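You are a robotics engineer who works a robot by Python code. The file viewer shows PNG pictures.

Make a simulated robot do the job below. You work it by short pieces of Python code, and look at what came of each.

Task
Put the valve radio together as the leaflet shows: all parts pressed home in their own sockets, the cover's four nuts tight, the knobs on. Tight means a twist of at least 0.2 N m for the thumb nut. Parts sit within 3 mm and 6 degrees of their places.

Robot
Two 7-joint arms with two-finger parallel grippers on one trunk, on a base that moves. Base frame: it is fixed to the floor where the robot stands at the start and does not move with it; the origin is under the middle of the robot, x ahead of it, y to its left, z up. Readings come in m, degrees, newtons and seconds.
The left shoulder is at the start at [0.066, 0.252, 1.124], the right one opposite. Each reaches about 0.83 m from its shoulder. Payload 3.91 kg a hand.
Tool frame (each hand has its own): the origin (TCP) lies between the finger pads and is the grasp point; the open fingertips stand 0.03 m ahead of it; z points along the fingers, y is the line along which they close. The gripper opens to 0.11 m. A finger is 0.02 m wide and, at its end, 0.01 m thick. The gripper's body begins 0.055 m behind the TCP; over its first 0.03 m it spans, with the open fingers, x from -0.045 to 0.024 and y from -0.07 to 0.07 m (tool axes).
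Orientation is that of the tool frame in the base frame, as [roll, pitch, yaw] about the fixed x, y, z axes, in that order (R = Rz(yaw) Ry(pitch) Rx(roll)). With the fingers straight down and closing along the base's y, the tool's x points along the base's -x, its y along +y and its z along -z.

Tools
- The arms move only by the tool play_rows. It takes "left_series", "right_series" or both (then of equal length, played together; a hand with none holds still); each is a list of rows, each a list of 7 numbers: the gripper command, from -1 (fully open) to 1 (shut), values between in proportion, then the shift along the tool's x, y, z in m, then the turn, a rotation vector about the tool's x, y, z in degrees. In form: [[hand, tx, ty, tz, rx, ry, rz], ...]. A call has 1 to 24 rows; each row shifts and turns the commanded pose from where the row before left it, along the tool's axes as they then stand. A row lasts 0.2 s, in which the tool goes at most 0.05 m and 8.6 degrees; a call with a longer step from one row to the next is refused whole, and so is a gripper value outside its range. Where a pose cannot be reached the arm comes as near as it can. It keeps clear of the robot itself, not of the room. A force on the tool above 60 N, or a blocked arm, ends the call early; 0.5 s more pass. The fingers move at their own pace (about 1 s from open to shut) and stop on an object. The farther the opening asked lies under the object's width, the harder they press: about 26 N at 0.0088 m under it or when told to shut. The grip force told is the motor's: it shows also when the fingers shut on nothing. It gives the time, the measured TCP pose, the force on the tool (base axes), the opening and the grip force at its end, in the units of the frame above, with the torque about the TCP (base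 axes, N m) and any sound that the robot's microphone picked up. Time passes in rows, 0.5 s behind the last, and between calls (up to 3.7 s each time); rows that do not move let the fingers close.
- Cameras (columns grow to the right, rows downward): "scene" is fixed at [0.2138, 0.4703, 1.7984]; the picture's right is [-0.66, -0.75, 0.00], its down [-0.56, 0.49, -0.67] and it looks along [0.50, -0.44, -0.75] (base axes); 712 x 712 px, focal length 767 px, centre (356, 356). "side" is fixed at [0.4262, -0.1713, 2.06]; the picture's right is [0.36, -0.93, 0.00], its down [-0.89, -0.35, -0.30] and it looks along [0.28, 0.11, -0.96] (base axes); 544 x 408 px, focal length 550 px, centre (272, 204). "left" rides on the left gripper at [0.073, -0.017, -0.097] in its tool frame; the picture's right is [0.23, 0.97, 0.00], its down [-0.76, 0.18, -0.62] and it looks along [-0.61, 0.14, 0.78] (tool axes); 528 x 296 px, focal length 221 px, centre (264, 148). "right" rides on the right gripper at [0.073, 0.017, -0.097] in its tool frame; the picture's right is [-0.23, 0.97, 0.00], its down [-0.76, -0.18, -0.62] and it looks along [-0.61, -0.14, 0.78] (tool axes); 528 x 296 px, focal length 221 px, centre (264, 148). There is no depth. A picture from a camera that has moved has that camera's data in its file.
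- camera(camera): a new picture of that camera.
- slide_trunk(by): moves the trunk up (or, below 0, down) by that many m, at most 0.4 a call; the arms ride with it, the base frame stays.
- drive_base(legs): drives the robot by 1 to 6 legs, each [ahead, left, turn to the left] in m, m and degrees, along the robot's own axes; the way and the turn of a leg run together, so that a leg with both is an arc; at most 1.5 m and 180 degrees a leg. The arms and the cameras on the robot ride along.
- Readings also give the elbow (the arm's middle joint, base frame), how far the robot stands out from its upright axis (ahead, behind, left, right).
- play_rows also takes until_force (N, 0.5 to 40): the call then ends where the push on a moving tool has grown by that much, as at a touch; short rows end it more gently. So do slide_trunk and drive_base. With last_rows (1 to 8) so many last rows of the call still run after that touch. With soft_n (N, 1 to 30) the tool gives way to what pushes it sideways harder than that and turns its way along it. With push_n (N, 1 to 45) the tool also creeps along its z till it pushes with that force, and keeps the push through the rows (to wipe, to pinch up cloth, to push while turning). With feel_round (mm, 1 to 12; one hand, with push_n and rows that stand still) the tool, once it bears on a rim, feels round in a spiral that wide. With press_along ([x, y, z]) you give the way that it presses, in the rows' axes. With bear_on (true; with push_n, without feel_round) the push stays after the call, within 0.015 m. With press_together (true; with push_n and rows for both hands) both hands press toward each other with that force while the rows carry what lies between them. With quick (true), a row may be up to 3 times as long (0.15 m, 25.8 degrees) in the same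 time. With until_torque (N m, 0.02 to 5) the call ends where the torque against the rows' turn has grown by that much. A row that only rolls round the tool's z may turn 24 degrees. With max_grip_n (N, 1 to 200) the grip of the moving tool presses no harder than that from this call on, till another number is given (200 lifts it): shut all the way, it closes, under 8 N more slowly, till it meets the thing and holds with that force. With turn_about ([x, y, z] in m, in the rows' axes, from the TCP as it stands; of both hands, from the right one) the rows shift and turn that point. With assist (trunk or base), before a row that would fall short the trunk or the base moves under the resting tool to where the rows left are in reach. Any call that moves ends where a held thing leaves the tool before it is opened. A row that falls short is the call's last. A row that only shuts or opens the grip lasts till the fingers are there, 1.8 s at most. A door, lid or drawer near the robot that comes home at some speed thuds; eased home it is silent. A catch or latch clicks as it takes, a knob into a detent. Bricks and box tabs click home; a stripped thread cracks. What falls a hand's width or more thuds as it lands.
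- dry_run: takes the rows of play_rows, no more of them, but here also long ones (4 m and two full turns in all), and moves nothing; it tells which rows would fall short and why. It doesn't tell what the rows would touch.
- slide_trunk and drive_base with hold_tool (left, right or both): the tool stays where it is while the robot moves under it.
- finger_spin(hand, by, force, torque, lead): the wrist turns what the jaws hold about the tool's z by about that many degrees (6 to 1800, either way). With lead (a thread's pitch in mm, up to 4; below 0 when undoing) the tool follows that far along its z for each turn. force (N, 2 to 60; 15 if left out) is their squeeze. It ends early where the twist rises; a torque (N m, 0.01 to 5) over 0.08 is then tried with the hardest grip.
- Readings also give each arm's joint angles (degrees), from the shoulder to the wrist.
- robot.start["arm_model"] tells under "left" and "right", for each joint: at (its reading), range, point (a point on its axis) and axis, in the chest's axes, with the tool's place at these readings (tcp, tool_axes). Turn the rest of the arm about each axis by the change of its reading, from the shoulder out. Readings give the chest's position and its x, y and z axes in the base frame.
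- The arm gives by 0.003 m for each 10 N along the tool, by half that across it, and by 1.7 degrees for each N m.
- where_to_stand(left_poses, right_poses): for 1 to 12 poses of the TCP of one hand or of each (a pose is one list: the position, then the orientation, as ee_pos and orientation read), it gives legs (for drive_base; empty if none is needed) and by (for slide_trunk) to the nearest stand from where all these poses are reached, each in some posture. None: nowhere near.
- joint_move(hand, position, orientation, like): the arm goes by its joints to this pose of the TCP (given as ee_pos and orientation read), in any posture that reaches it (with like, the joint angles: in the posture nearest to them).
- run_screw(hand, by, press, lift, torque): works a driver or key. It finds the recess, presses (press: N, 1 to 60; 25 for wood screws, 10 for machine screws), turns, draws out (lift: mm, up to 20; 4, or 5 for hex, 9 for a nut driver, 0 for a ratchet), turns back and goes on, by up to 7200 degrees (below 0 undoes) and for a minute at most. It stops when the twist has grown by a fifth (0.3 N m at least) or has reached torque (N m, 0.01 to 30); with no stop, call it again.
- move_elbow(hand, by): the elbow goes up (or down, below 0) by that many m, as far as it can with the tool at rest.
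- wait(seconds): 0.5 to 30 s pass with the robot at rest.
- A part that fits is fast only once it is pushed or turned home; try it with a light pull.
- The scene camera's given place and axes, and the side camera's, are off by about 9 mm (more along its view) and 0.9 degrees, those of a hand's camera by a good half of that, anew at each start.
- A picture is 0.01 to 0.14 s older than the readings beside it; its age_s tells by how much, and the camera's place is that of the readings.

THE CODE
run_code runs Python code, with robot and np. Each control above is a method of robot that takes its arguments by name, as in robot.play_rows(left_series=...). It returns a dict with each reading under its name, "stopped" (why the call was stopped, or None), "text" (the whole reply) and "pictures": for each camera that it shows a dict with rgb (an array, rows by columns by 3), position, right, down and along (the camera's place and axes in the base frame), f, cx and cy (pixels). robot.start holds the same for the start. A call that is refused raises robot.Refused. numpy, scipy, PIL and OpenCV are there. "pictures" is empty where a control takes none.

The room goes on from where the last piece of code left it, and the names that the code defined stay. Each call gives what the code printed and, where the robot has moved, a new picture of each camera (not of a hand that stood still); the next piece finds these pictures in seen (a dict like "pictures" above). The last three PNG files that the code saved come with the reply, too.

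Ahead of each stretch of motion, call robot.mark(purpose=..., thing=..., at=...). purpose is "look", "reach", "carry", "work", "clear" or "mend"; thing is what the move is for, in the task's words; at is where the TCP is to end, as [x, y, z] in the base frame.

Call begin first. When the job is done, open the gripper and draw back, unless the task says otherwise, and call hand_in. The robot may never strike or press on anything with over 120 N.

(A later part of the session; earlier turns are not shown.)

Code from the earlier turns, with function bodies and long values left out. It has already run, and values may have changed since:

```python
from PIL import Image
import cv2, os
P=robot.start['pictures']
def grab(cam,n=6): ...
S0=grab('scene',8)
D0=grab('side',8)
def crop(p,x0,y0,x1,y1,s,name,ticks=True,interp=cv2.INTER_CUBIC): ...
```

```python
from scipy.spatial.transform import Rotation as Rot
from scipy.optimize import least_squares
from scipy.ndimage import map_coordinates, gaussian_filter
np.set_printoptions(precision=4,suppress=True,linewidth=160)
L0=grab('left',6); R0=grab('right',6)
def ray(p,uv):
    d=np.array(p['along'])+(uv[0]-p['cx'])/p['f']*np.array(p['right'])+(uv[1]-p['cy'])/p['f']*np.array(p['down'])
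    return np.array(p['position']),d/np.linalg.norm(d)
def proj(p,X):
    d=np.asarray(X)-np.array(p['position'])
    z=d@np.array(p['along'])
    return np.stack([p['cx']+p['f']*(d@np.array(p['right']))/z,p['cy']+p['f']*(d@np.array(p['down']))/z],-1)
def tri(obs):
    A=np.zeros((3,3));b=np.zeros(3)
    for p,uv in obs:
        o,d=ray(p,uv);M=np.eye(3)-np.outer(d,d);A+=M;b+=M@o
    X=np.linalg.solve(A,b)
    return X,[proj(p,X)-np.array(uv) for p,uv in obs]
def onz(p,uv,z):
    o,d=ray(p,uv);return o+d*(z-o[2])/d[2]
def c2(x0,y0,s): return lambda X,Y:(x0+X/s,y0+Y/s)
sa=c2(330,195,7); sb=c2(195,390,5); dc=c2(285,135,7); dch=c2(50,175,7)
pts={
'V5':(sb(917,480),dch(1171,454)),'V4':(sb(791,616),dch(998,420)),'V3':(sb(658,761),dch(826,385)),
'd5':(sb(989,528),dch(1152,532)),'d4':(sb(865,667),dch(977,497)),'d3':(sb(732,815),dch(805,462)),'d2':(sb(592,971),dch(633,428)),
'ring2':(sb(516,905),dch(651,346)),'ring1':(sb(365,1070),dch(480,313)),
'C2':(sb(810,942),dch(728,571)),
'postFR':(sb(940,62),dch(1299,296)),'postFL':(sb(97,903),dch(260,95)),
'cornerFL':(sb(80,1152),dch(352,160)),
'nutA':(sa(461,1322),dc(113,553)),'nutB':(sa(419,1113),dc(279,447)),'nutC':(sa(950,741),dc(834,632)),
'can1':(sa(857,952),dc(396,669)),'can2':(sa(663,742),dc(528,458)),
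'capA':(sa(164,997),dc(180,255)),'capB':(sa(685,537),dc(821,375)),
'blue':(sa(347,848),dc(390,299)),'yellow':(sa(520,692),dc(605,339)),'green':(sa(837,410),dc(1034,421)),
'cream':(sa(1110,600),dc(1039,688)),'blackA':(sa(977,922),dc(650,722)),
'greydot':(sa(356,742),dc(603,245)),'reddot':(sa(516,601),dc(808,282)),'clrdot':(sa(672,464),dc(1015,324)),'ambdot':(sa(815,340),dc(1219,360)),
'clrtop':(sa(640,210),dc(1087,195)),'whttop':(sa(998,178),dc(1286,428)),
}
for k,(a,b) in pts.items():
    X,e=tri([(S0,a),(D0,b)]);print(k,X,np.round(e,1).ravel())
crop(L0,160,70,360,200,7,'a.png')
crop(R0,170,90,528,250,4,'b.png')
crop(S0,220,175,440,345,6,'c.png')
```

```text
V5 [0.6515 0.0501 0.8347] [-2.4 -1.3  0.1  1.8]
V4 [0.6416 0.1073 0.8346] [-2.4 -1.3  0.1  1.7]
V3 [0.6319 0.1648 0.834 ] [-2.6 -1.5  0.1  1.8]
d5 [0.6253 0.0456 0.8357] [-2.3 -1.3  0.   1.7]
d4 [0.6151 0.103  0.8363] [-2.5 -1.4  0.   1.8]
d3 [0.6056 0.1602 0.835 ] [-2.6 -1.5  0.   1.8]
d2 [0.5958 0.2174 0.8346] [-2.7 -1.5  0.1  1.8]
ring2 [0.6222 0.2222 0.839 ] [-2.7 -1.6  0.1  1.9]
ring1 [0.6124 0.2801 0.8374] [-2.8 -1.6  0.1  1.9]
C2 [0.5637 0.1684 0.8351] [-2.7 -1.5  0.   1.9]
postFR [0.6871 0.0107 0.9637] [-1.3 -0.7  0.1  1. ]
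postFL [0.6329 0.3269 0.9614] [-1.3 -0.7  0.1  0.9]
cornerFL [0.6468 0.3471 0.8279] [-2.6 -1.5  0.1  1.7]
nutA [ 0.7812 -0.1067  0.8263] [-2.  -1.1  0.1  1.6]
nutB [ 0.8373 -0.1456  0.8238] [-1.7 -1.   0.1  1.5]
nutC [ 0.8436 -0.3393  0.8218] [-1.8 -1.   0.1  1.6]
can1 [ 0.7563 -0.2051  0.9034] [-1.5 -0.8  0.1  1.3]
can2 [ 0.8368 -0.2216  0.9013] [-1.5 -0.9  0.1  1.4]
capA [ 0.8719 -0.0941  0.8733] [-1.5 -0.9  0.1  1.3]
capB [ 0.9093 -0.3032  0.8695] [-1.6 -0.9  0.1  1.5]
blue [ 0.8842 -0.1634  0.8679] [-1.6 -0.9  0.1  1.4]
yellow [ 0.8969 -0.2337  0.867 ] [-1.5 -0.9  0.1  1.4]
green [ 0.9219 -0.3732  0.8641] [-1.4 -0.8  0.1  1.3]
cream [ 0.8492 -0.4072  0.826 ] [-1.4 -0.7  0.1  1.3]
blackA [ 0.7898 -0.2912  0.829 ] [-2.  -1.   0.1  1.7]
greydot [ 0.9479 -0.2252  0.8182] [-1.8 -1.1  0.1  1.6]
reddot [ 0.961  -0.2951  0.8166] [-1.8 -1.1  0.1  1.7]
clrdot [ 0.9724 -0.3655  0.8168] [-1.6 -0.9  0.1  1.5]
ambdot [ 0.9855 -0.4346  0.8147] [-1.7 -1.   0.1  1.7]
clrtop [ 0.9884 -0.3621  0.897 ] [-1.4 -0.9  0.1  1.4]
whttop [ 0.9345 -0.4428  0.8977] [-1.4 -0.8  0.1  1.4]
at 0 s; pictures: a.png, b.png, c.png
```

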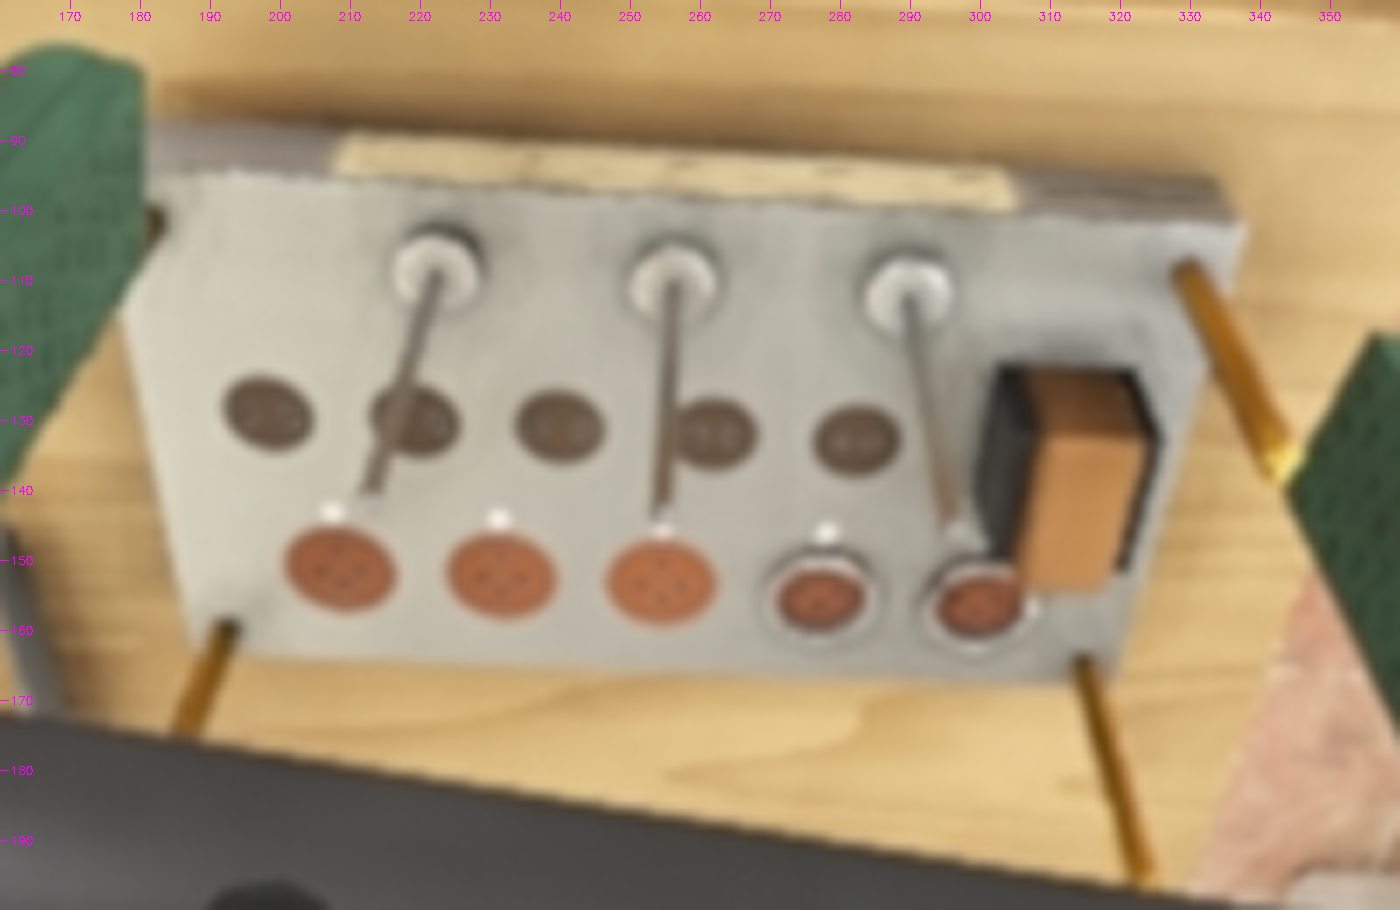

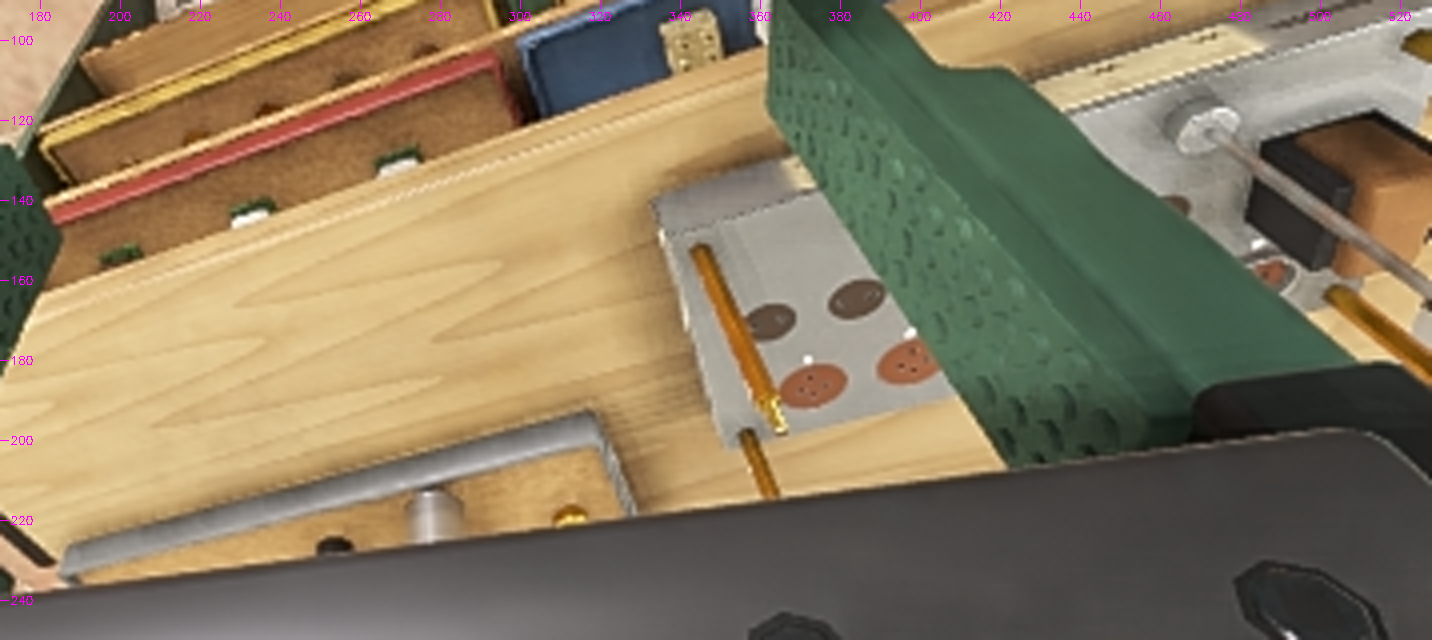

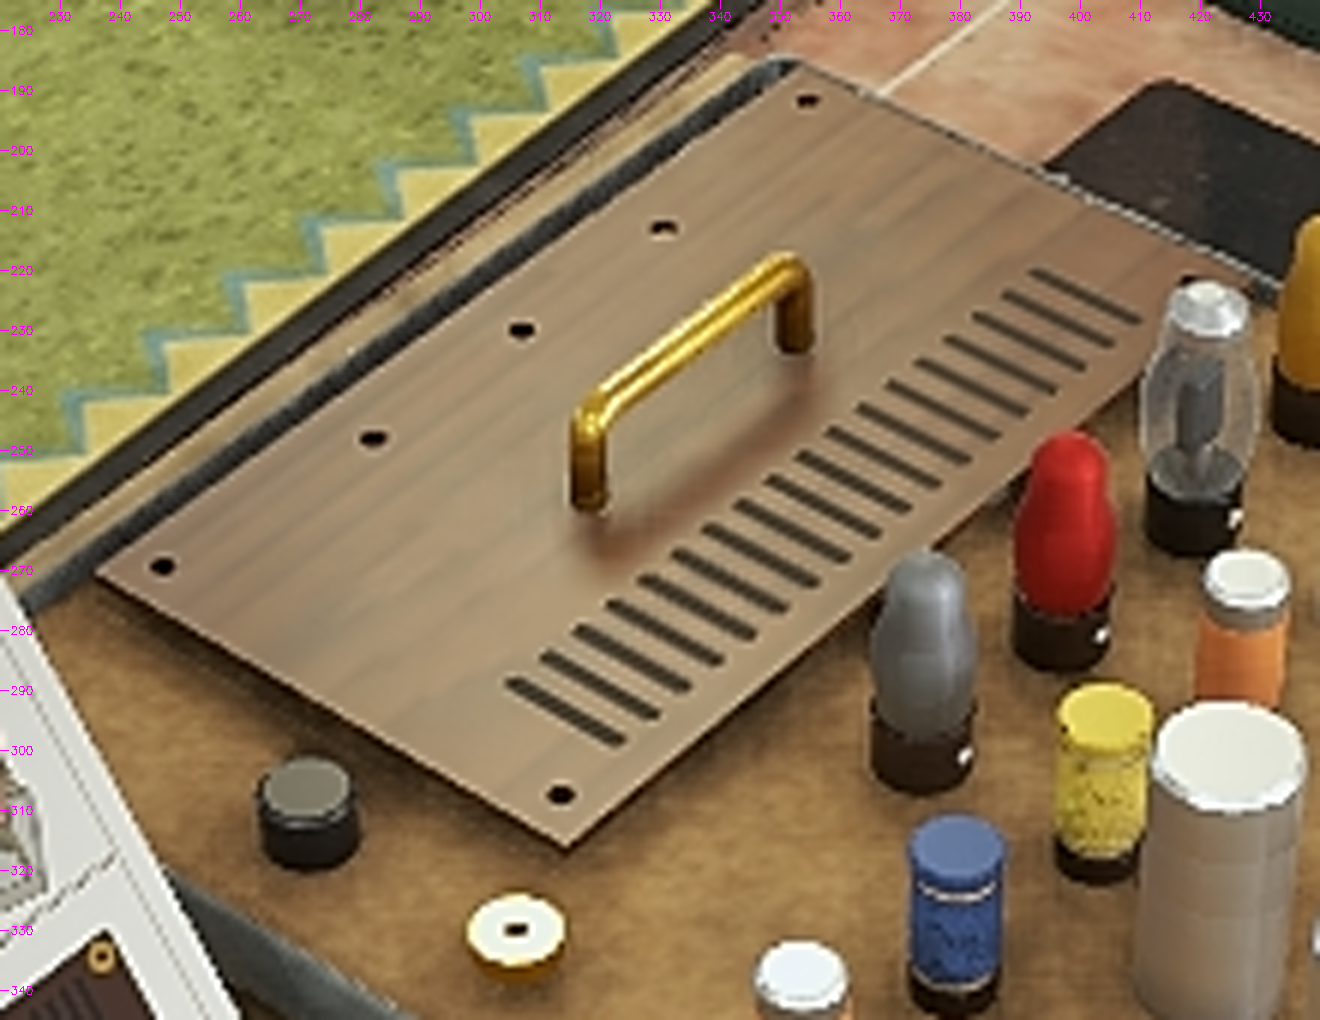

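```python
def Rof(o): return Rot.from_euler('xyz',o,degrees=True).as_matrix()
st=robot.start
for h,p in (('left',L0),('right',R0)):
    R=Rof(st[h+'_orientation']);t=np.array(st[h+'_ee_pos'])
    print(h,R.T@(p['position']-t),R.T@p['right'],R.T@p['down'],R.T@p['along'], p['position'],P[h]['position'])
r=robot.camera(camera='left'); print(r.keys(), r['text'])
def samp(im,x,y):
    return np.stack([map_coordinates(im[...,c].astype(np.float32),[y-0.5,x-0.5],order=1,mode='nearest') for c in range(3)],-1)
def blob(p,uv,r,dark=True,it=3):
    # centroid of small dark/bright spot
    g=p['rgb'].astype(float).mean(2) if dark else -p['rgb'].astype(float).min(2)
    u,v=uv
    for i in range(it):
        x0,y0=int(u-r-2),int(v-r-2);xs,ys=np.meshgrid(np.arange(x0,x0+int(2*r+6))+.5,np.arange(y0,y0+int(2*r+6))+.5)
        sub=g[y0:y0+xs.shape[0],x0:x0+xs.shape[1]];d=np.hypot(xs-u,ys-v)
        bg=np.median(sub[(d>r)&(d<r+1.5)]);m=sub[d<=r].min()
        w=np.clip(bg-sub-0.25*(bg-m),0,None)*np.clip(r+0.5-d,0,1)
        u,v=(w*xs).sum()/w.sum(),(w*ys).sum()/w.sum()
    return np.array([u,v])
def circ3(X,r,n=72):
    a=np.linspace(0,2*np.pi,n,endpoint=False)
    return np.asarray(X)+r*np.stack([np.cos(a),np.sin(a),0*a],-1)
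def disc(p,uv,z,r,w=2.0,it=3,keep=0.75):
    # fit the outline of a level disc; returns pixel of its centre and radius
    X=onz(p,uv,z)
    for i in range(it):
        q=proj(p,circ3(X,r));c=proj(p,X)
        t=np.roll(q,-1,0)-np.roll(q,1,0);n=np.stack([t[:,1],-t[:,0]],-1);n/=np.linalg.norm(n,axis=1)[:,None]
        s=np.arange(-w-.5,w+.51,0.125)
        pp=q[:,None,:]+s[None,:,None]*n[:,None,:]
        v=samp(p['rgb'],pp[...,0],pp[...,1])
        g=np.linalg.norm(v[:,8:]-v[:,:-8],axis=-1);ss=s[4:-4]
        gm=g.max(1,keepdims=True);ww=np.clip(g-0.6*gm,0,None)+1e-9
        e=(ww*ss).sum(1)/ww.sum(1);E=q+e[:,None]*n
        def res(x):
            return ((proj(p,circ3([x[0],x[1],z],x[2]))-E)*n).sum(1)
        o=least_squares(res,[X[0],X[1],r],loss='cauchy',f_scale=0.2,x_scale=1e-3)
        X=np.array([o.x[0],o.x[1],z]);r=o.x[2];w=max(1.2,w*0.7)
    return proj(p,X),r,np.median(np.abs(o.fun))
la=c2(160,70,7); rb=c2(170,90,4); sc=c2(220,175,6); dd=c2(270,45,5)
OBS=[] # (picture name, point name, uv, sigma)
PIC={'S0':('scene',S0),'D0':('side',D0),'L0':('left',L0),'R0':('right',R0)}
def add(pn,k,uv,s=0.25): OBS.append((pn,k,np.array(uv,float),s))
def addd(pn,k,uv,z,r,s=0.15):
    c,rr,e=disc(PIC[pn][1],uv,z,r);print(pn,k,np.round(c-np.array(uv),2),round(rr,4),round(e,2));add(pn,k,c,s)
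def addb(pn,k,uv,r,dark,s=0.2):
    c=blob(PIC[pn][1],uv,r,dark);print(pn,k,np.round(c-np.array(uv),2));add(pn,k,c,s)
for k in ('V5','V4','V3'):
    addd('S0',k,pts[k][0],.835,.021);addd('D0',k,pts[k][1],.835,.021)
for k,uv in dict(C1=(581,541),C2=(728,571),C3=(882,602),C4=(1029,632),C5=(1177,662)).items(): addd('D0',k,dch(*uv),.835,.016)
add('S0','C2',pts['C2'][0],.4)
for k,uv in dict(V5=(340,568),V4=(501,575),V3=(661,582)).items(): addd('L0',k,la(*uv),.835,.021)
for k,uv in dict(C5=(268,413),C3=(560,428),C1=(857,441)).items(): addd('L0',k,la(*uv),.835,.016)
addd('R0','V5',rb(813,385),.835,.021,.25);addd('R0','C4',rb(857,299),.835,.016,.25)
for k in ('d5','d4','d3','d2'):
    addb('S0',k,pts[k][0],3.2,False);addb('D0',k,pts[k][1],2.6,False)
addb('D0','d1',dch(461,395),2.4,False)
for k,uv in dict(d5=(332,512),d4=(499,518),d2=(827,532)).items(): addb('L0',k,la(*uv),2.2,False,.25)
addb('R0','d5',rb(808,359),2,False,.3)
for k in ('nutA','nutB','nutC'):
    addb('S0',k,pts[k][0],2.8,True);addb('D0',k,pts[k][1],2.4,True)
addb('S0','nutD',sc(516,930),2.8,True);addb('D0','nutD',dc(222,21),2.4,True)
for k,a,b in (('hFL',(163,567),(402,139)),('hFR',(807,101),(1038,255)),('hNL',(561,795),(347,435)),('hk1',(373,438),(572,184)),('hk2',(521,330),(716,212))):
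    addb('S0',k,sc(*a),3,True);addb('D0',k,dd(*b),2.5,True)
addb('D0','hNR',dd(1006,557),2.5,True,.3);add('S0','hk3',sc(664,228),.4);add('D0','hk3',dd(860,237),.4)
```

```text
left [ 0.0725 -0.0154 -0.0972] [0.2245 0.9745 0.0035] [-0.7616  0.1777 -0.6231] [-0.6078  0.1373  0.7821] [0.2755 0.0951 1.301 ] [0.2755 0.0951 1.301 ]
right [ 0.0736  0.0169 -0.095 ] [-0.2293  0.9734  0.0009] [-0.7617 -0.1787 -0.6228] [-0.606  -0.1435  0.7824] [ 0.1919 -0.1212  1.2516] [ 0.1919 -0.1212  1.2516]
dict_keys(['stopped', 'text', 'taken', 'pictures']) taken
S0 V5 [-0.05 -0.12] 0.0207 0.1
D0 V5 [-0.08  0.03] 0.0206 0.11
S0 V4 [ 0.01 -0.  ] 0.0208 0.1
D0 V4 [-0.04  0.  ] 0.0206 0.09
S0 V3 [-0.1  -0.13] 0.0208 0.12
D0 V3 [-0.05  0.16] 0.0206 0.09
D0 C1 [0.02 0.17] 0.0156 0.09
D0 C2 [-0.14  0.06] 0.0156 0.08
D0 C3 [0.11 0.15] 0.0156 0.09
D0 C4 [0.08 0.09] 0.0156 0.08
D0 C5 [0.04 0.03] 0.0156 0.08
L0 V5 [0.1  0.29] 0.0213 0.03
L0 V4 [0.08 0.25] 0.0213 0.03
L0 V3 [0.05 0.24] 0.0213 0.04
L0 C5 [0.12 0.24] 0.0159 0.03
L0 C3 [0.03 0.  ] 0.016 0.05
L0 C1 [-0.01  0.13] 0.0159 0.03
R0 V5 [-0.06  0.46] 0.0231 0.09
R0 C4 [-0.07  0.2 ] 0.0175 0.09
S0 d5 [0.16 0.06]
D0 d5 [-0.04  0.  ]
S0 d4 [-0.05  0.13]
D0 d4 [ 0.04 -0.  ]
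S0 d3 [0.07 0.  ]
D0 d3 [0.03 0.13]
S0 d2 [-0.02 -0.05]
D0 d2 [0.08 0.17]
D0 d1 [0.02 0.02]
L0 d5 [ 0.02 -0.23]
L0 d4 [ 0.05 -0.02]
L0 d2 [-0.   -0.03]
R0 d5 [-0.01  0.22]
S0 nutA [0.17 0.04]
D0 nutA [0.03 0.17]
S0 nutB [-0.08  0.13]
D0 nutB [0.14 0.21]
S0 nutC [0.05 0.03]
D0 nutC [0.04 0.06]
S0 nutD [ 0.11 -0.02]
D0 nutD [ 0.11 -0.05]
S0 hFL [ 0.03 -0.07]
D0 hFL [0.08 0.29]
S0 hFR [ 0.09 -0.01]
D0 hFR [-0.02 -0.02]
S0 hNL [0.03 0.02]
D0 hNL [0.13 0.05]
S0 hk1 [0.03 0.11]
D0 hk1 [0.1  0.15]
S0 hk2 [0.18 0.07]
D0 hk2 [-0.01  0.01]
D0 hNR [0.17 0.13]
at 0 s; pictures: none, as the robot has not moved
```

```python
for k,z,r in (('blue',.868,.015),('yellow',.868,.015),('green',.868,.015),('can1',.903,.0225),('can2',.903,.0225),('capA',.872,.0135),('capB',.872,.0135),('cream',.826,.022)):
    addd('S0',k,pts[k][0],z,r,.35);addd('D0',k,pts[k][1],z,r,.35)
for k in ('greydot','reddot','clrdot','ambdot'):
    addb('S0',k,pts[k][0],2,False,.3);addb('D0',k,pts[k][1],2,False,.3)
for k in ('ring1','ring2','postFR','postFL'):
    add('S0',k,pts[k][0],.5);add('D0',k,pts[k][1],.5)
add('S0','blackB',sc(307,786),.5);add('D0','blackB',dd(265,311),.5)
add('S0','blackA',pts['blackA'][0],.5);add('D0','blackA',pts['blackA'][1],.5)
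add('D0','postNR',dch(1177,849),.5);add('R0','postNR',rb(781,428),.7)
add('D0','postNL',dch(95,628),.5);add('L0','postNL',la(1290,478),1.2)
add('D0','cornerNL',dch(175,735),.5);add('L0','cornerNL',la(1247,226),.5)
add('D0','cornerNR',dch(1247,957),.5);add('R0','cornerNR',rb(662,233),.5)
add('S0','cornerFL',pts['cornerFL'][0],.5);add('L0','cornerFL',la(1116,683),.6)
for k,a,b in (('sh1',(390,655),(953,523)),('sh2',(633,705),(660,513)),('sh3',(882,755),(372,490))):
    add('D0',k,dch(*a),.5);add('L0',k,la(*b),.6)
for k,a,b in (('pot1',(494,717),(909,295)),('pot2',(716,764),(673,284)),('pot3',(939,807),(436,272))):
    add('D0',k,dch(*a),.4);add('L0',k,la(*b),.4)
add('R0','pot1',rb(1207,130),.5)
PLANES=[['V1','V2','V3','V4','V5','C1','C2','C3','C4','C5','d1','d2','d3','d4','d5','cornerNL','cornerNR','cornerFL'],['nutA','nutB','nutC','nutD'],['hFL','hFR','hNL','hNR','hk1','hk2','hk3'],
 ['blue','yellow','green'],['can1','can2'],['capA','capB'],['greydot','reddot','ambdot'],['ring1','ring2'],['postFR','postFL','postNR','postNL'],['blackA','blackB'],['sh1','sh2','sh3'],['pot1','pot2','pot3']]
CAMS=['scene','side','left','right']
CORR={c:np.zeros(6) for c in CAMS}
def fix(cam,p,c=None,e=None):
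    c=CORR[cam] if c is None else c
    A=np.stack([p['right'],p['down'],p['along']],1);u,_,vt=np.linalg.svd(A);A=u@vt
    if e is not None: c=c+e
    A2=A@Rot.from_rotvec(c[3:]).as_matrix()
    q=dict(p);q['position']=np.array(p['position'])+A@c[:3];q['right'],q['down'],q['along']=A2.T
    return q
PT={};PRI=[];EXTRA=[];PE={}
def bundle(verbose=True,sp=0.0004,sr=0.05):
    names=sorted({o[1] for o in OBS})
    hp=[n for n in PIC if PIC[n][0] in('left','right') and any(o[0]==n for o in OBS)]
    for k in names:
        if k not in PT:
            ob=[(fix(*PIC[o[0]]),o[2]) for o in OBS if o[1]==k]
            PT[k]=tri(ob)[0] if len(ob)>1 else onz(ob[0][0],ob[0][1],.835)
    idx={k:i for i,k in enumerate(names)}
    byp={}
    for o in OBS: byp.setdefault(o[0],[]).append(o)
    byp={n:(np.array([idx[o[1]] for o in v]),np.array([o[2] for o in v]),np.array([o[3] for o in v]),v) for n,v in byp.items()}
    nh=len(hp)
    def res(x,rep=False):
        C=x[:24].reshape(4,6);E=x[24:24+6*nh].reshape(-1,6);X=x[24+6*nh:].reshape(-1,3);out=[]
        for n,(ii,uv,s,v) in byp.items():
            cam,p=PIC[n];q=fix(cam,p,C[CAMS.index(cam)],E[hp.index(n)] if n in hp else None)
            e=proj(q,X[ii])-uv;out.append((e/s[:,None]).ravel())
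            if rep:
                print(n,'rms',np.round(np.sqrt((e**2).mean()),2),[(o[1],np.round(ee,1).tolist()) for o,ee in zip(v,e) if np.linalg.norm(ee)>2.5*o[3]])
        for i,c in enumerate(CAMS):
            k=1 if i<2 else .55
            out.append(C[i]/(k*np.array([.005,.005,.009]+[np.radians(.55)]*3)))
        out.append((E/np.array([sp]*3+[np.radians(sr)]*3)).ravel())
        for pl in PLANES:
            z=np.array([X[idx[k],2] for k in pl if k in idx])
            if len(z)>1: out.append((z-z.mean())/0.0003)
        for k,ax,val,s in PRI: out.append([(X[idx[k]]@np.array(ax)-val)/s])
        for f in EXTRA: out.append(f(lambda k:X[idx[k]],C))
        return np.concatenate(out)
    x0=np.concatenate([CORR[c] for c in CAMS]+[PE.get(n,np.zeros(6)) for n in hp]+[PT[k] for k in names])
    o=least_squares(res,x0,loss='soft_l1',f_scale=2,x_scale=1e-3,max_nfev=40)
    x=o.x
    for i,c in enumerate(CAMS): CORR[c]=x[6*i:6*i+6].copy()
    for i,n in enumerate(hp): PE[n]=x[24+6*i:30+6*i].copy()
    for k in names: PT[k]=x[24+6*nh+3*idx[k]:][:3].copy()
    cov=np.linalg.pinv(o.jac.T@o.jac);sd=np.sqrt(np.diag(cov))
    global SD
    SD={k:sd[24+6*nh+3*idx[k]:][:3] for k in names}
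    if verbose:
        res(x,True)
        for i,c in enumerate(CAMS): print(c,np.round(CORR[c][:3]*1e3,1),np.round(np.degrees(CORR[c][3:]),2),'sd',np.round(sd[6*i:6*i+3]*1e3,1),np.round(np.degrees(sd[6*i+3:6*i+6]),2))
bundle()
for k in sorted(PT): print(k,PT[k],np.round(SD[k]*1e3,1))
```

```text
S0 blue [ 0.02 -0.03] 0.0127 0.1
D0 blue [-0.03 -0.12] 0.0134 0.12
S0 yellow [0.13 0.47] 0.0138 0.13
D0 yellow [-0.01  0.17] 0.0139 0.15
S0 green [0.26 0.6 ] 0.014 0.22
D0 green [-0.06  0.12] 0.0139 0.13
S0 can1 [0.25 0.24] 0.0219 0.16
D0 can1 [0.11 0.4 ] 0.0213 0.22
S0 can2 [0.18 0.06] 0.0219 0.16
D0 can2 [0.03 0.32] 0.0216 0.14
S0 capA [0.19 0.27] 0.0126 0.16
D0 capA [0.1  0.02] 0.0124 0.27
S0 capB [ 0.05 -0.15] 0.0128 0.11
D0 capB [0.07 0.33] 0.0125 0.19
S0 cream [0.19 0.21] 0.0206 0.19
D0 cream [0.08 0.03] 0.0206 0.22
S0 greydot [-0.02 -0.14]
D0 greydot [-0.08  0.29]
S0 reddot [ 0.   -0.04]
D0 reddot [0.28 0.21]
S0 clrdot [ 0.01 -0.05]
D0 clrdot [-0.05  0.21]
S0 ambdot [ 0.25 -0.19]
D0 ambdot [0.16 0.16]
S0 rms 0.19 [('hFR', [0.0, -0.6]), ('hNL', [-0.1, 0.6])]
D0 rms 0.22 [('nutA', [0.6, 0.0]), ('hNL', [0.7, -0.1])]
L0 rms 0.56 [('postNL', [1.0, 2.9])]
R0 rms 0.31 []
scene [-1.3 -3.7 -1.7] [ 0.38  0.03 -0.11] sd [4.  4.  6.4] [0.2  0.21 0.22]
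side [  4.6 -13.6 -14. ] [-0.65 -0.09 -0.2 ] sd [4.2 5.7 7. ] [0.26 0.22 0.23]
left [ 2.5 -2.4 12.3] [0.92 0.66 0.08] sd [2.6 2.8 5.8] [0.35 0.3  0.21]
right [ -0.7 -14.   18.2] [ 1.16 -0.21 -0.44] sd [2.4 5.2 6.2] [0.4  0.27 0.3 ]
C1 [0.5544 0.2133 0.8503] [5.6 3.5 8.1]
C2 [0.5627 0.1651 0.8503] [5.7 3.3 8.1]
C3 [0.5718 0.1141 0.8503] [5.7 3.  8.1]
C4 [0.5803 0.0662 0.8503] [5.8 2.9 8.1]
C5 [0.5888 0.0182 0.8503] [5.9 2.9 8. ]
V3 [0.6304 0.1614 0.8501] [6.1 3.3 8.1]
V4 [0.6405 0.1042 0.8501] [6.2 3.1 8.1]
V5 [0.6507 0.0472 0.85  ] [6.3 3.  8.1]
ambdot [ 0.9847 -0.4363  0.8312] [9.7 5.9 8.6]
blackA [ 0.7907 -0.2941  0.8424] [7.7 4.5 8.4]
blackB [ 1.0581 -0.0634  0.8424] [10.   4.1  8.4]
blue [ 0.8854 -0.1666  0.8795] [8.3 3.9 8. ]
can1 [ 0.7575 -0.2085  0.9148] [7.2 3.8 7.6]
can2 [ 0.837  -0.2241  0.9147] [7.9 4.  7.6]
capA [ 0.8723 -0.0972  0.885 ] [8.1 3.6 7.9]
capB [ 0.9088 -0.3051  0.8849] [8.7 4.7 8. ]
clrdot [ 0.972  -0.3674  0.8319] [9.5 5.4 8.7]
cornerFL [0.6414 0.3428 0.8502] [6.2 4.5 8.1]
cornerNL [0.4501 0.3079 0.8502] [5.1 4.1 8.1]
cornerNR [ 0.5098 -0.0393  0.8502] [5.5 2.9 8.1]
cream [ 0.8506 -0.4105  0.8389] [8.6 5.5 8.7]
d1 [0.5841 0.2711 0.8502] [5.8 3.9 8.1]
d2 [0.5943 0.2136 0.8502] [5.8 3.5 8.1]
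d3 [0.6044 0.1566 0.8502] [5.9 3.3 8.1]
d4 [0.6145 0.0996 0.8502] [6.  3.1 8.1]
d5 [0.6247 0.0424 0.8502] [6.1 3.  8.1]
green [ 0.9213 -0.3745  0.8793] [8.9 5.2 8. ]
greydot [ 0.9478 -0.228   0.8314] [9.1 4.4 8.6]
hFL [ 1.1791 -0.0953  0.8299] [11.1  4.5  8.6]
hFR [ 1.2338 -0.413   0.8296] [12.1  6.2  8.7]
hNL [ 1.0153 -0.1249  0.83  ] [9.5 4.1 8.7]
hNR [ 1.0707 -0.4429  0.8298] [10.5  6.1  8.7]
hk1 [ 1.1861 -0.1838  0.8298] [11.2  4.8  8.7]
hk2 [ 1.1981 -0.2557  0.8297] [11.5  5.1  8.7]
hk3 [ 1.2105 -0.3273  0.8297] [11.7  5.6  8.7]
nutA [ 0.782  -0.1108  0.8373] [7.4 3.5 8.3]
nutB [ 0.8374 -0.1486  0.837 ] [7.9 3.7 8.3]
nutC [ 0.8438 -0.3416  0.8369] [8.2 4.9 8.3]
nutD [ 0.9759 -0.077   0.8369] [9.1 3.9 8.3]
postFL [0.632  0.3235 0.976 ] [5.8 4.2 7. ]
postFR [0.6879 0.0083 0.976 ] [6.3 3.  7. ]
postNL [0.4675 0.2931 0.976 ] [5.  3.9 7. ]
postNR [ 0.5233 -0.0216  0.976 ] [5.3 2.7 7. ]
pot1 [0.4914 0.2108 0.863 ] [5.3 3.4 7.9]
pot2 [0.5039 0.1387 0.863 ] [5.4 3.  7.9]
pot3 [0.5169 0.0675 0.863 ] [5.5 2.8 7.9]
reddot [ 0.9607 -0.2977  0.8313] [9.3 4.8 8.6]
ring1 [0.61   0.2759 0.8547] [6.  4.  8.2]
ring2 [0.6205 0.2184 0.8548] [6.1 3.7 8.2]
sh1 [0.4919 0.2098 0.9794] [5.1 3.2 6.7]
sh2 [0.5048 0.1382 0.9794] [5.2 2.9 6.7]
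sh3 [0.5164 0.0669 0.9793] [5.3 2.7 6.7]
yellow [ 0.8973 -0.2363  0.8794] [8.5 4.3 8. ]
at 0 s; pictures: none, as the robot has not moved
```

```python
def over(p,pts3,x0,y0,x1,y1,s,name,lines=()):
    crop(p,x0,y0,x1,y1,s,name);im=np.array(Image.open(name))
    for k,X in (pts3.items() if isinstance(pts3,dict) else enumerate(pts3)):
        u=(proj(p,X)-[x0,y0])*s
        if np.all(np.abs(u)<5000):
            cv2.drawMarker(im,(int(u[0]),int(u[1])),(0,255,255),cv2.MARKER_CROSS,9,1)
            if isinstance(k,str): cv2.putText(im,k,(int(u[0])+5,int(u[1])-5),0,0.4,(0,255,255),1)
    for L in lines:
        u=(proj(p,np.array(L))-[x0,y0])*s
        cv2.polylines(im,[np.round(u*16).astype(np.int32)],False,(0,255,255),1,cv2.LINE_AA,4)
    Image.fromarray(im).save(name)
for h,p,n in (('left',L0,'a.png'),('right',R0,'b.png')):
    R=Rof(st[h+'_orientation']);t=np.array(st[h+'_ee_pos'])
    L=[[t+R@np.array([x,sy*.055,z]) for x,z in ((-.01,-.055),(-.01,.03),(.01,.03),(.01,-.055))] for sy in(-1,1)]
    over(p,[t],0,0,528,296,3,n,L)
```

```text
at 0 s; pictures: a.png, b.png
```

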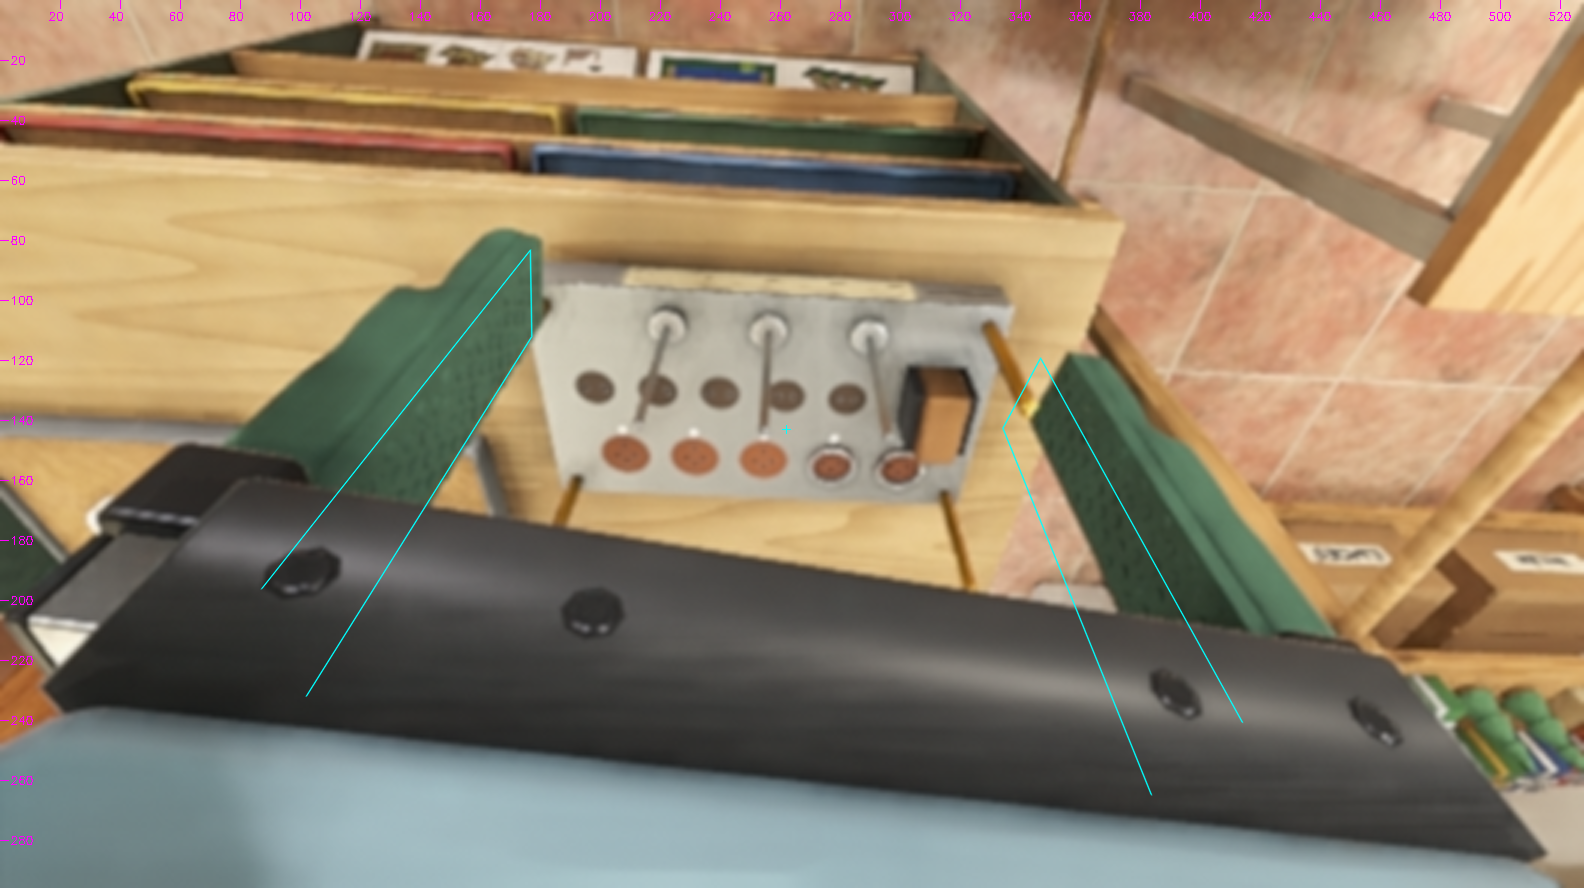

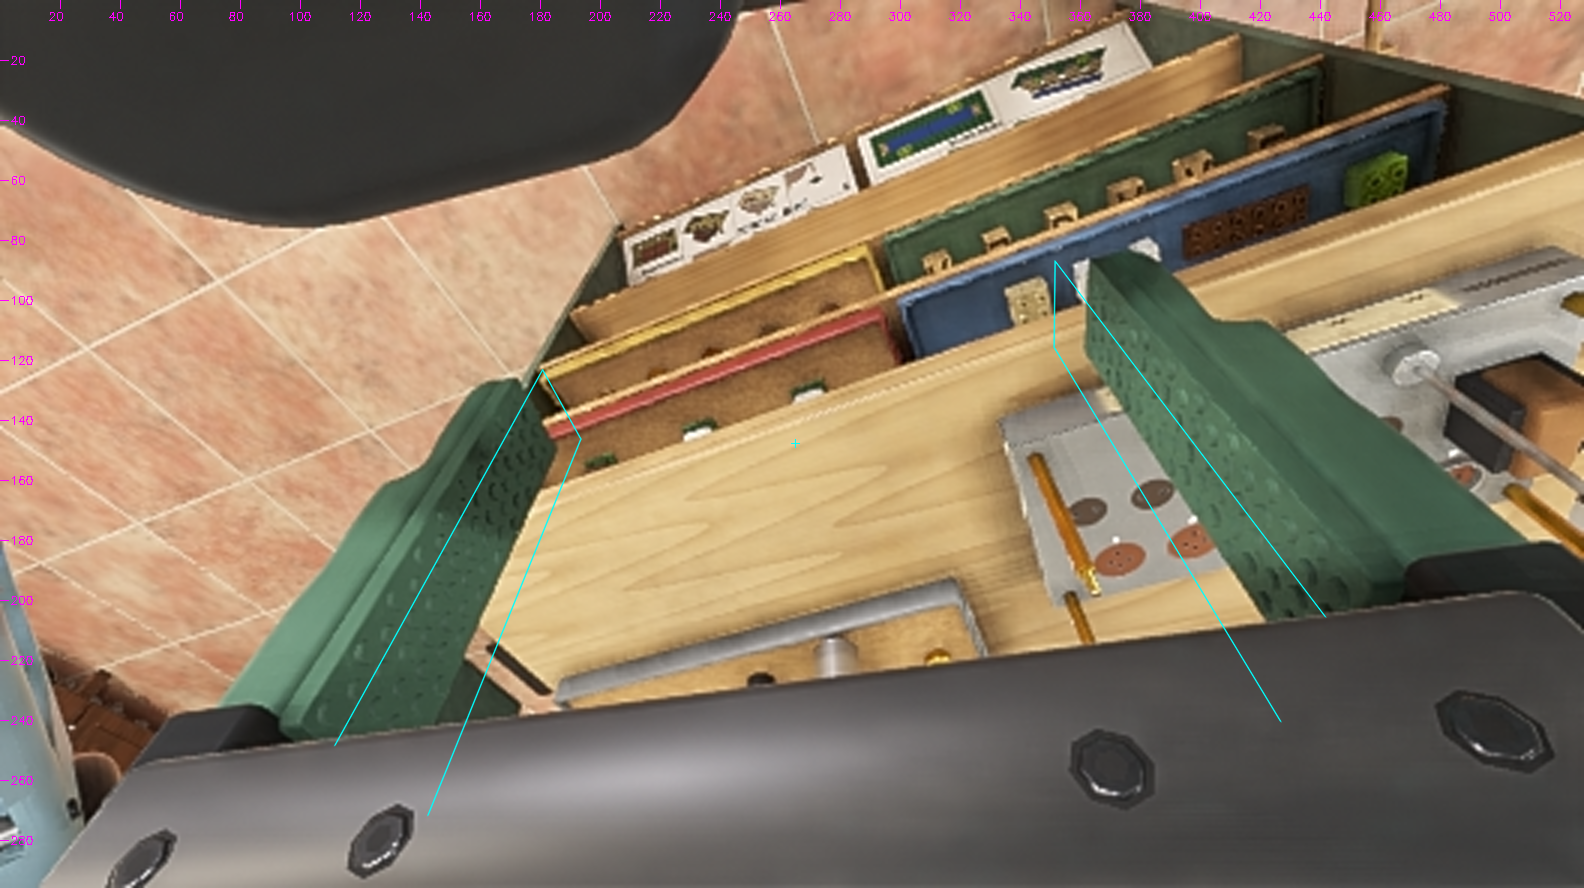

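```python
def montage(items,name,cols=None):
    ims=[]
    for it in items:
        if isinstance(it,np.ndarray): ims.append(it);continue
        crop(*it,'_t.png');ims.append(np.array(Image.open('_t.png')))
    if os.path.exists('_t.png'): os.remove('_t.png')
    cols=cols or len(ims);H=max(i.shape[0] for i in ims);W=max(i.shape[1] for i in ims);rows=-(-len(ims)//cols)
    M=np.zeros((H*rows,W*cols,3),np.uint8)
    for k,i in enumerate(ims): M[(k//cols)*H:(k//cols)*H+i.shape[0],(k%cols)*W:(k%cols)*W+i.shape[1]]=i
    Image.fromarray(M).save(name)
montage([(L0,150,70,200,130,10),(L0,330,105,380,165,10),(R0,150,110,200,170,10),(R0,345,70,395,130,10)],'a.png',2)
for uv in ((42,298),(465,385),(493,81),(100,100)): print('table',onz(fix('side',D0),uv,.81))
for uv in ((278,246),(468,283),(486,88),(315,58)): print('tray',onz(fix('side',D0),uv,.835))
for uv in ((118,99),(287,129)): print('leaflet',onz(fix('side',D0),uv,.81))
print(tri([(fix('side',D0),(304,10)),(fix('scene',S0),(181.5,199))]))
for uv in ((90,76),(200,57),(235,25),(0,38)): print('base',[onz(fix('right',R0),uv,z) for z in (.2,.3,.4)])
for uv in ((208,76),(375,5)): print('shelf',[onz(fix('right',R0),uv,z) for z in (0,.1,.2)])
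```

```text
table [0.3861 0.374  0.81  ]
table [ 0.5568 -0.5783  0.81  ]
table [ 1.3029 -0.4429  0.81  ]
table [0.8846 0.4752 0.81  ]
tray [ 0.6914 -0.0864  0.835 ]
tray [ 0.7688 -0.517   0.835 ]
tray [ 1.2602 -0.4263  0.835 ]
tray [1.1835 0.0034 0.835 ]
leaflet [0.9039 0.4337 0.81  ]
leaflet [0.9836 0.0028 0.81  ]
(array([1.1361, 0.03  , 1.0781]), [array([0.0622, 0.3699]), array([-0.417 , -0.2843])])
base [array([ 0.3602, -1.0097,  0.2   ]), array([ 0.3439, -0.9234,  0.3   ]), array([ 0.3275, -0.8371,  0.4   ])]
base [array([ 0.3963, -0.4693,  0.2   ]), array([ 0.3765, -0.4355,  0.3   ]), array([ 0.3566, -0.4017,  0.4   ])]
base [array([ 0.3108, -0.2787,  0.2   ]), array([ 0.2992, -0.2634,  0.3   ]), array([ 0.2877, -0.2482,  0.4   ])]
base [array([ 0.132 , -1.2729,  0.2   ]), array([ 0.1378, -1.161 ,  0.3   ]), array([ 0.1437, -1.0491,  0.4   ])]
shelf [array([ 0.5415, -0.5336,  0.    ]), array([ 0.5131, -0.5001,  0.1   ]), array([ 0.4846, -0.4666,  0.2   ])]
shelf [array([0.4019, 0.3531, 0.    ]), array([0.3848, 0.3145, 0.1   ]), array([0.3677, 0.2758, 0.2   ])]
at 0 s; pictures: a.png
```

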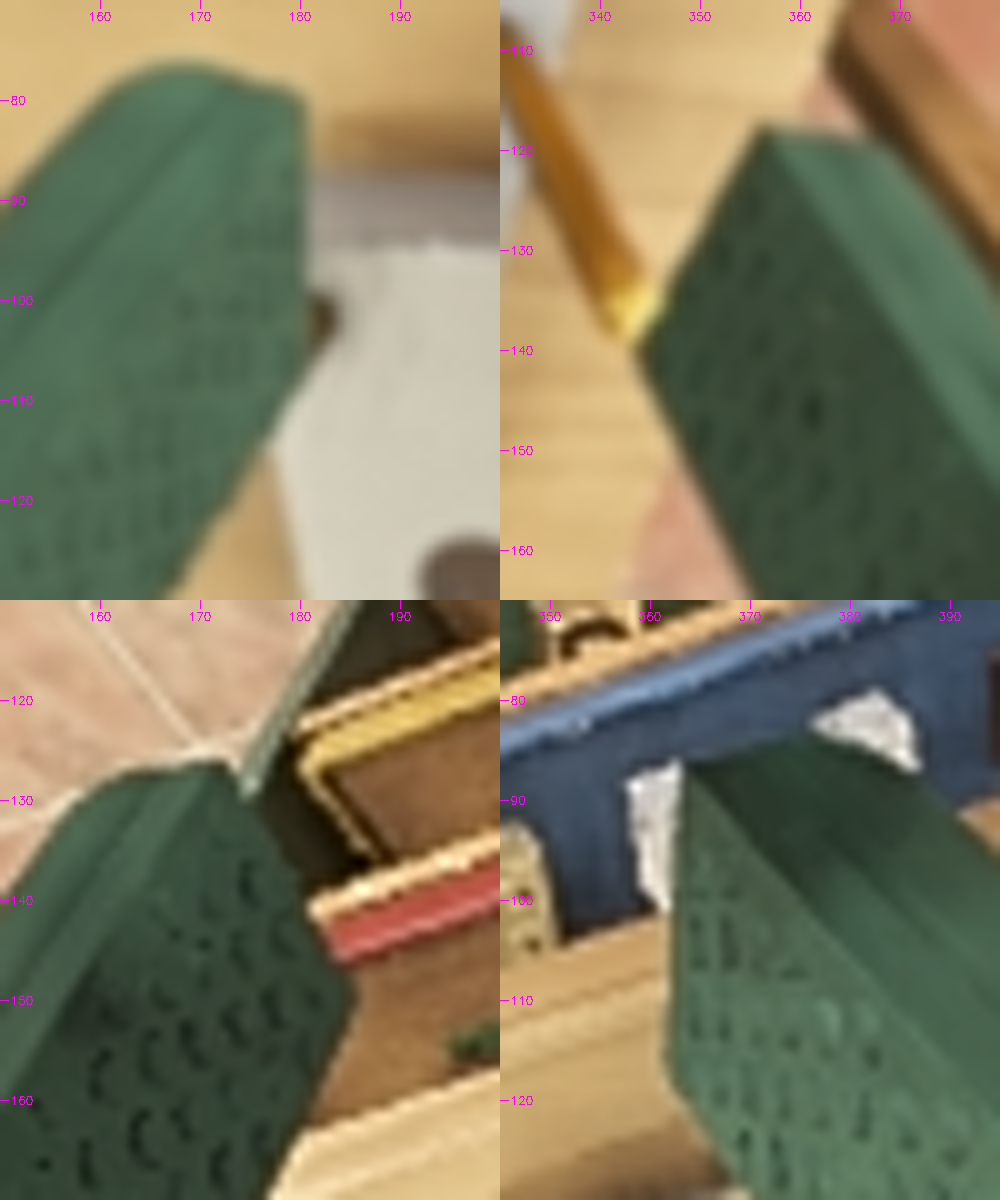

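```python
def mount(h):
    s=1 if h=='right' else -1
    al=np.array([-.607,-.141*s,.782]);al/=np.linalg.norm(al);rt=np.array([-.2265*s,.974,0]);rt-=al*(rt@al);rt/=np.linalg.norm(rt)
    return dict(position=np.array([.073,.017*s,-.097]),right=rt,down=np.cross(al,rt),along=al,f=221.1,cx=264.,cy=148.)
MNT={h:mount(h) for h in('left','right')}
FOBS={'left':[((.01,-.055,.03),(180.5,79.5)),((-.01,-.055,.03),(181.5,107)),((.01,.055,.03),(356.3,117.3)),((-.01,.055,.03),(343.5,140.3))],
      'right':[((.01,-.055,.03),(172.7,126)),((-.01,-.055,.03),(185.7,149.7)),((.01,.055,.03),(363.2,86.2)),((-.01,.055,.03),(361.7,117.5))]}
def fres(get,C):
    out=[]
    for h in FOBS:
        q=fix(h,MNT[h],C[CAMS.index(h)])
        out+= [(proj(q,np.array(X))-uv)/1.3 for X,uv in FOBS[h]]
    return np.concatenate(out)
EXTRA[:]=[fres]
OBS[:]=[o for o in OBS if not(o[0]=='L0' and o[1]=='postNL')]
import inspect
def bundle(verbose=True,sp=0.0007,sr=0.1):
    names=sorted({o[1] for o in OBS})
    hp=[n for n in PIC if PIC[n][0] in('left','right') and any(o[0]==n for o in OBS)]
    for k in names:
        if k not in PT:
            ob=[(fix(*PIC[o[0]]),o[2]) for o in OBS if o[1]==k]
            PT[k]=tri(ob)[0] if len(ob)>1 else onz(ob[0][0],ob[0][1],.85)
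    idx={k:i for i,k in enumerate(names)}
    byp={}
    for o in OBS: byp.setdefault(o[0],[]).append(o)
    byp={n:(np.array([idx[o[1]] for o in v]),np.array([o[2] for o in v]),np.array([o[3] for o in v]),v) for n,v in byp.items()}
    nh=len(hp)
    rob=lambda r: r/(1+(r/2.5)**2)**.25
    def res(x,rep=False):
        C=x[:24].reshape(4,6);E=x[24:24+6*nh].reshape(-1,6);X=x[24+6*nh:].reshape(-1,3);out=[]
        for n,(ii,uv,s,v) in byp.items():
            cam,p=PIC[n];q=fix(cam,p,C[CAMS.index(cam)],E[hp.index(n)] if n in hp else None)
            e=proj(q,X[ii])-uv;out.append(rob((e/s[:,None]).ravel()))
            if rep:
                print(n,'rms',np.round(np.sqrt((e**2).mean()),2),np.round(E[hp.index(n)][:3]*1e3,1) if n in hp else '',[(o[1],np.round(ee,1).tolist()) for o,ee in zip(v,e) if np.linalg.norm(ee)>3*o[3]])
        for i,c in enumerate(CAMS):
            k=1 if i<2 else .6
            out.append(C[i]/(k*np.array([.006,.006,.016]+[np.radians(.65)]*3)))
        out.append((E/np.array([sp]*3+[np.radians(sr)]*3)).ravel())
        for pl in PLANES:
            z=np.array([X[idx[k],2] for k in pl if k in idx])
            if len(z)>1: out.append((z-z.mean())/0.0002)
        for k,ax,val,s in PRI: out.append([(X[idx[k]]@np.array(ax)-val)/s])
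        for f in EXTRA: out.append(f(lambda k:X[idx[k]],C))
        return np.concatenate(out)
    x0=np.concatenate([CORR[c] for c in CAMS]+[PE.get(n,np.zeros(6)) for n in hp]+[PT[k] for k in names])
    o=least_squares(res,x0,x_scale=1e-3,max_nfev=25,method='trf')
    x=o.x
    for i,c in enumerate(CAMS): CORR[c]=x[6*i:6*i+6].copy()
    for i,n in enumerate(hp): PE[n]=x[24+6*i:30+6*i].copy()
    for k in names: PT[k]=x[24+6*nh+3*idx[k]:][:3].copy()
    cov=np.linalg.pinv(o.jac.T@o.jac);sd=np.sqrt(np.diag(cov))
    global SD
    SD={k:sd[24+6*nh+3*idx[k]:][:3] for k in names}
    if verbose:
        res(x,True);print('cost',o.cost,len(o.fun)-len(x))
        for i,c in enumerate(CAMS): print(c,np.round(CORR[c][:3]*1e3,1),np.round(np.degrees(CORR[c][3:]),2),'sd',np.round(sd[6*i:6*i+3]*1e3,1),np.round(np.degrees(sd[6*i+3:6*i+6]),2))
bundle()
print(fres(None,np.array([CORR[c] for c in CAMS]))*1.3)
for k in ('V3','V5','C1','C5','postFL','postNR','sh2','nutA','nutD','can1','green','reddot','ambdot','hFL','hFR','hNL'): print(k,PT[k],np.round(SD[k]*1e3,1))
def ori(yaw): return [180,0,180+yaw]
poses=[[1.0,-.44,.90]+ori(10),[.78,-.11,.86]+ori(10),[1.06,-.063,.86]+ori(10),[1.125,-.27,.875]+ori(100),[.61,.276,.92]+ori(10),[.467,.293,1.0]+ori(10),[.523,-.02,1.0]+ori(10),[.578,.15,1.02]+ori(-80),[.578,.15,1.1]+ori(10),[.59,.018,.91]+ori(10)]
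r=robot.where_to_stand(right_poses=poses);print(r['text'])
```

```text
S0 rms 0.11  []
D0 rms 0.15  []
L0 rms 0.2 [ 0.1 -0.1  0. ] []
R0 rms 0.35 [-0.1  0.1 -0. ] []
cost 27.52949139367743 132
scene [ 5.4  0.2 15.6] [1.35 0.35 0.29] sd [3.2 3.  5.9] [0.15 0.19 0.2 ]
side [ 0.3 -4.6 -4.1] [-0.36  0.23  0.02] sd [3.9 4.2 6.6] [0.21 0.2  0.22]
left [-3.8  2.1  5.5] [0.07 0.05 0.13] sd [0.8 0.8 1. ] [0.24 0.25 0.2 ]
right [-0.6 -4.  15.5] [ 0.36 -0.14 -0.26] sd [0.8 0.7 0.9] [0.25 0.25 0.21]
[ 0.3525 -0.828  -0.5637  2.0296  0.2102 -1.0946 -0.7018  0.2545 -0.4185 -0.9938  1.0942  0.6922 -0.2047 -0.4455 -0.2491  0.3932]
V3 [0.6263 0.1488 0.8787] [3.4 2.1 3.9]
V5 [0.6454 0.0382 0.8787] [3.6 1.7 3.9]
C1 [0.5527 0.1993 0.8787] [2.9 2.2 3.9]
C5 [0.5851 0.0107 0.8787] [3.1 1.6 3.9]
postFL [0.6275 0.3062 0.9988] [3.4 3.1 2.9]
postNR [ 0.5209 -0.0273  0.9988] [2.7 1.5 2.9]
sh2 [0.5041 0.1282 0.9996] [2.5 1.6 3. ]
nutA [ 0.7699 -0.1145  0.8718] [4.7 2.2 3.9]
nutD [ 0.9577 -0.0841  0.8718] [6.4 2.6 3.9]
can1 [ 0.7459 -0.2092  0.9448] [4.6 2.6 3.5]
green [ 0.903  -0.3708  0.9137] [6.2 4.  3.7]
reddot [ 0.9403 -0.2959  0.87  ] [6.5 3.6 4.1]
ambdot [ 0.9631 -0.4302  0.8701] [6.9 4.6 4.1]
hFL [ 1.1504 -0.1022  0.8712] [8.2 3.3 4. ]
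hFR [ 1.2024 -0.409   0.8712] [9.  4.9 4. ]
hNL [ 0.9922 -0.1288  0.8712] [6.7 2.8 4. ]
legs: None
by: None
at 0 s; pictures: scene, side
```

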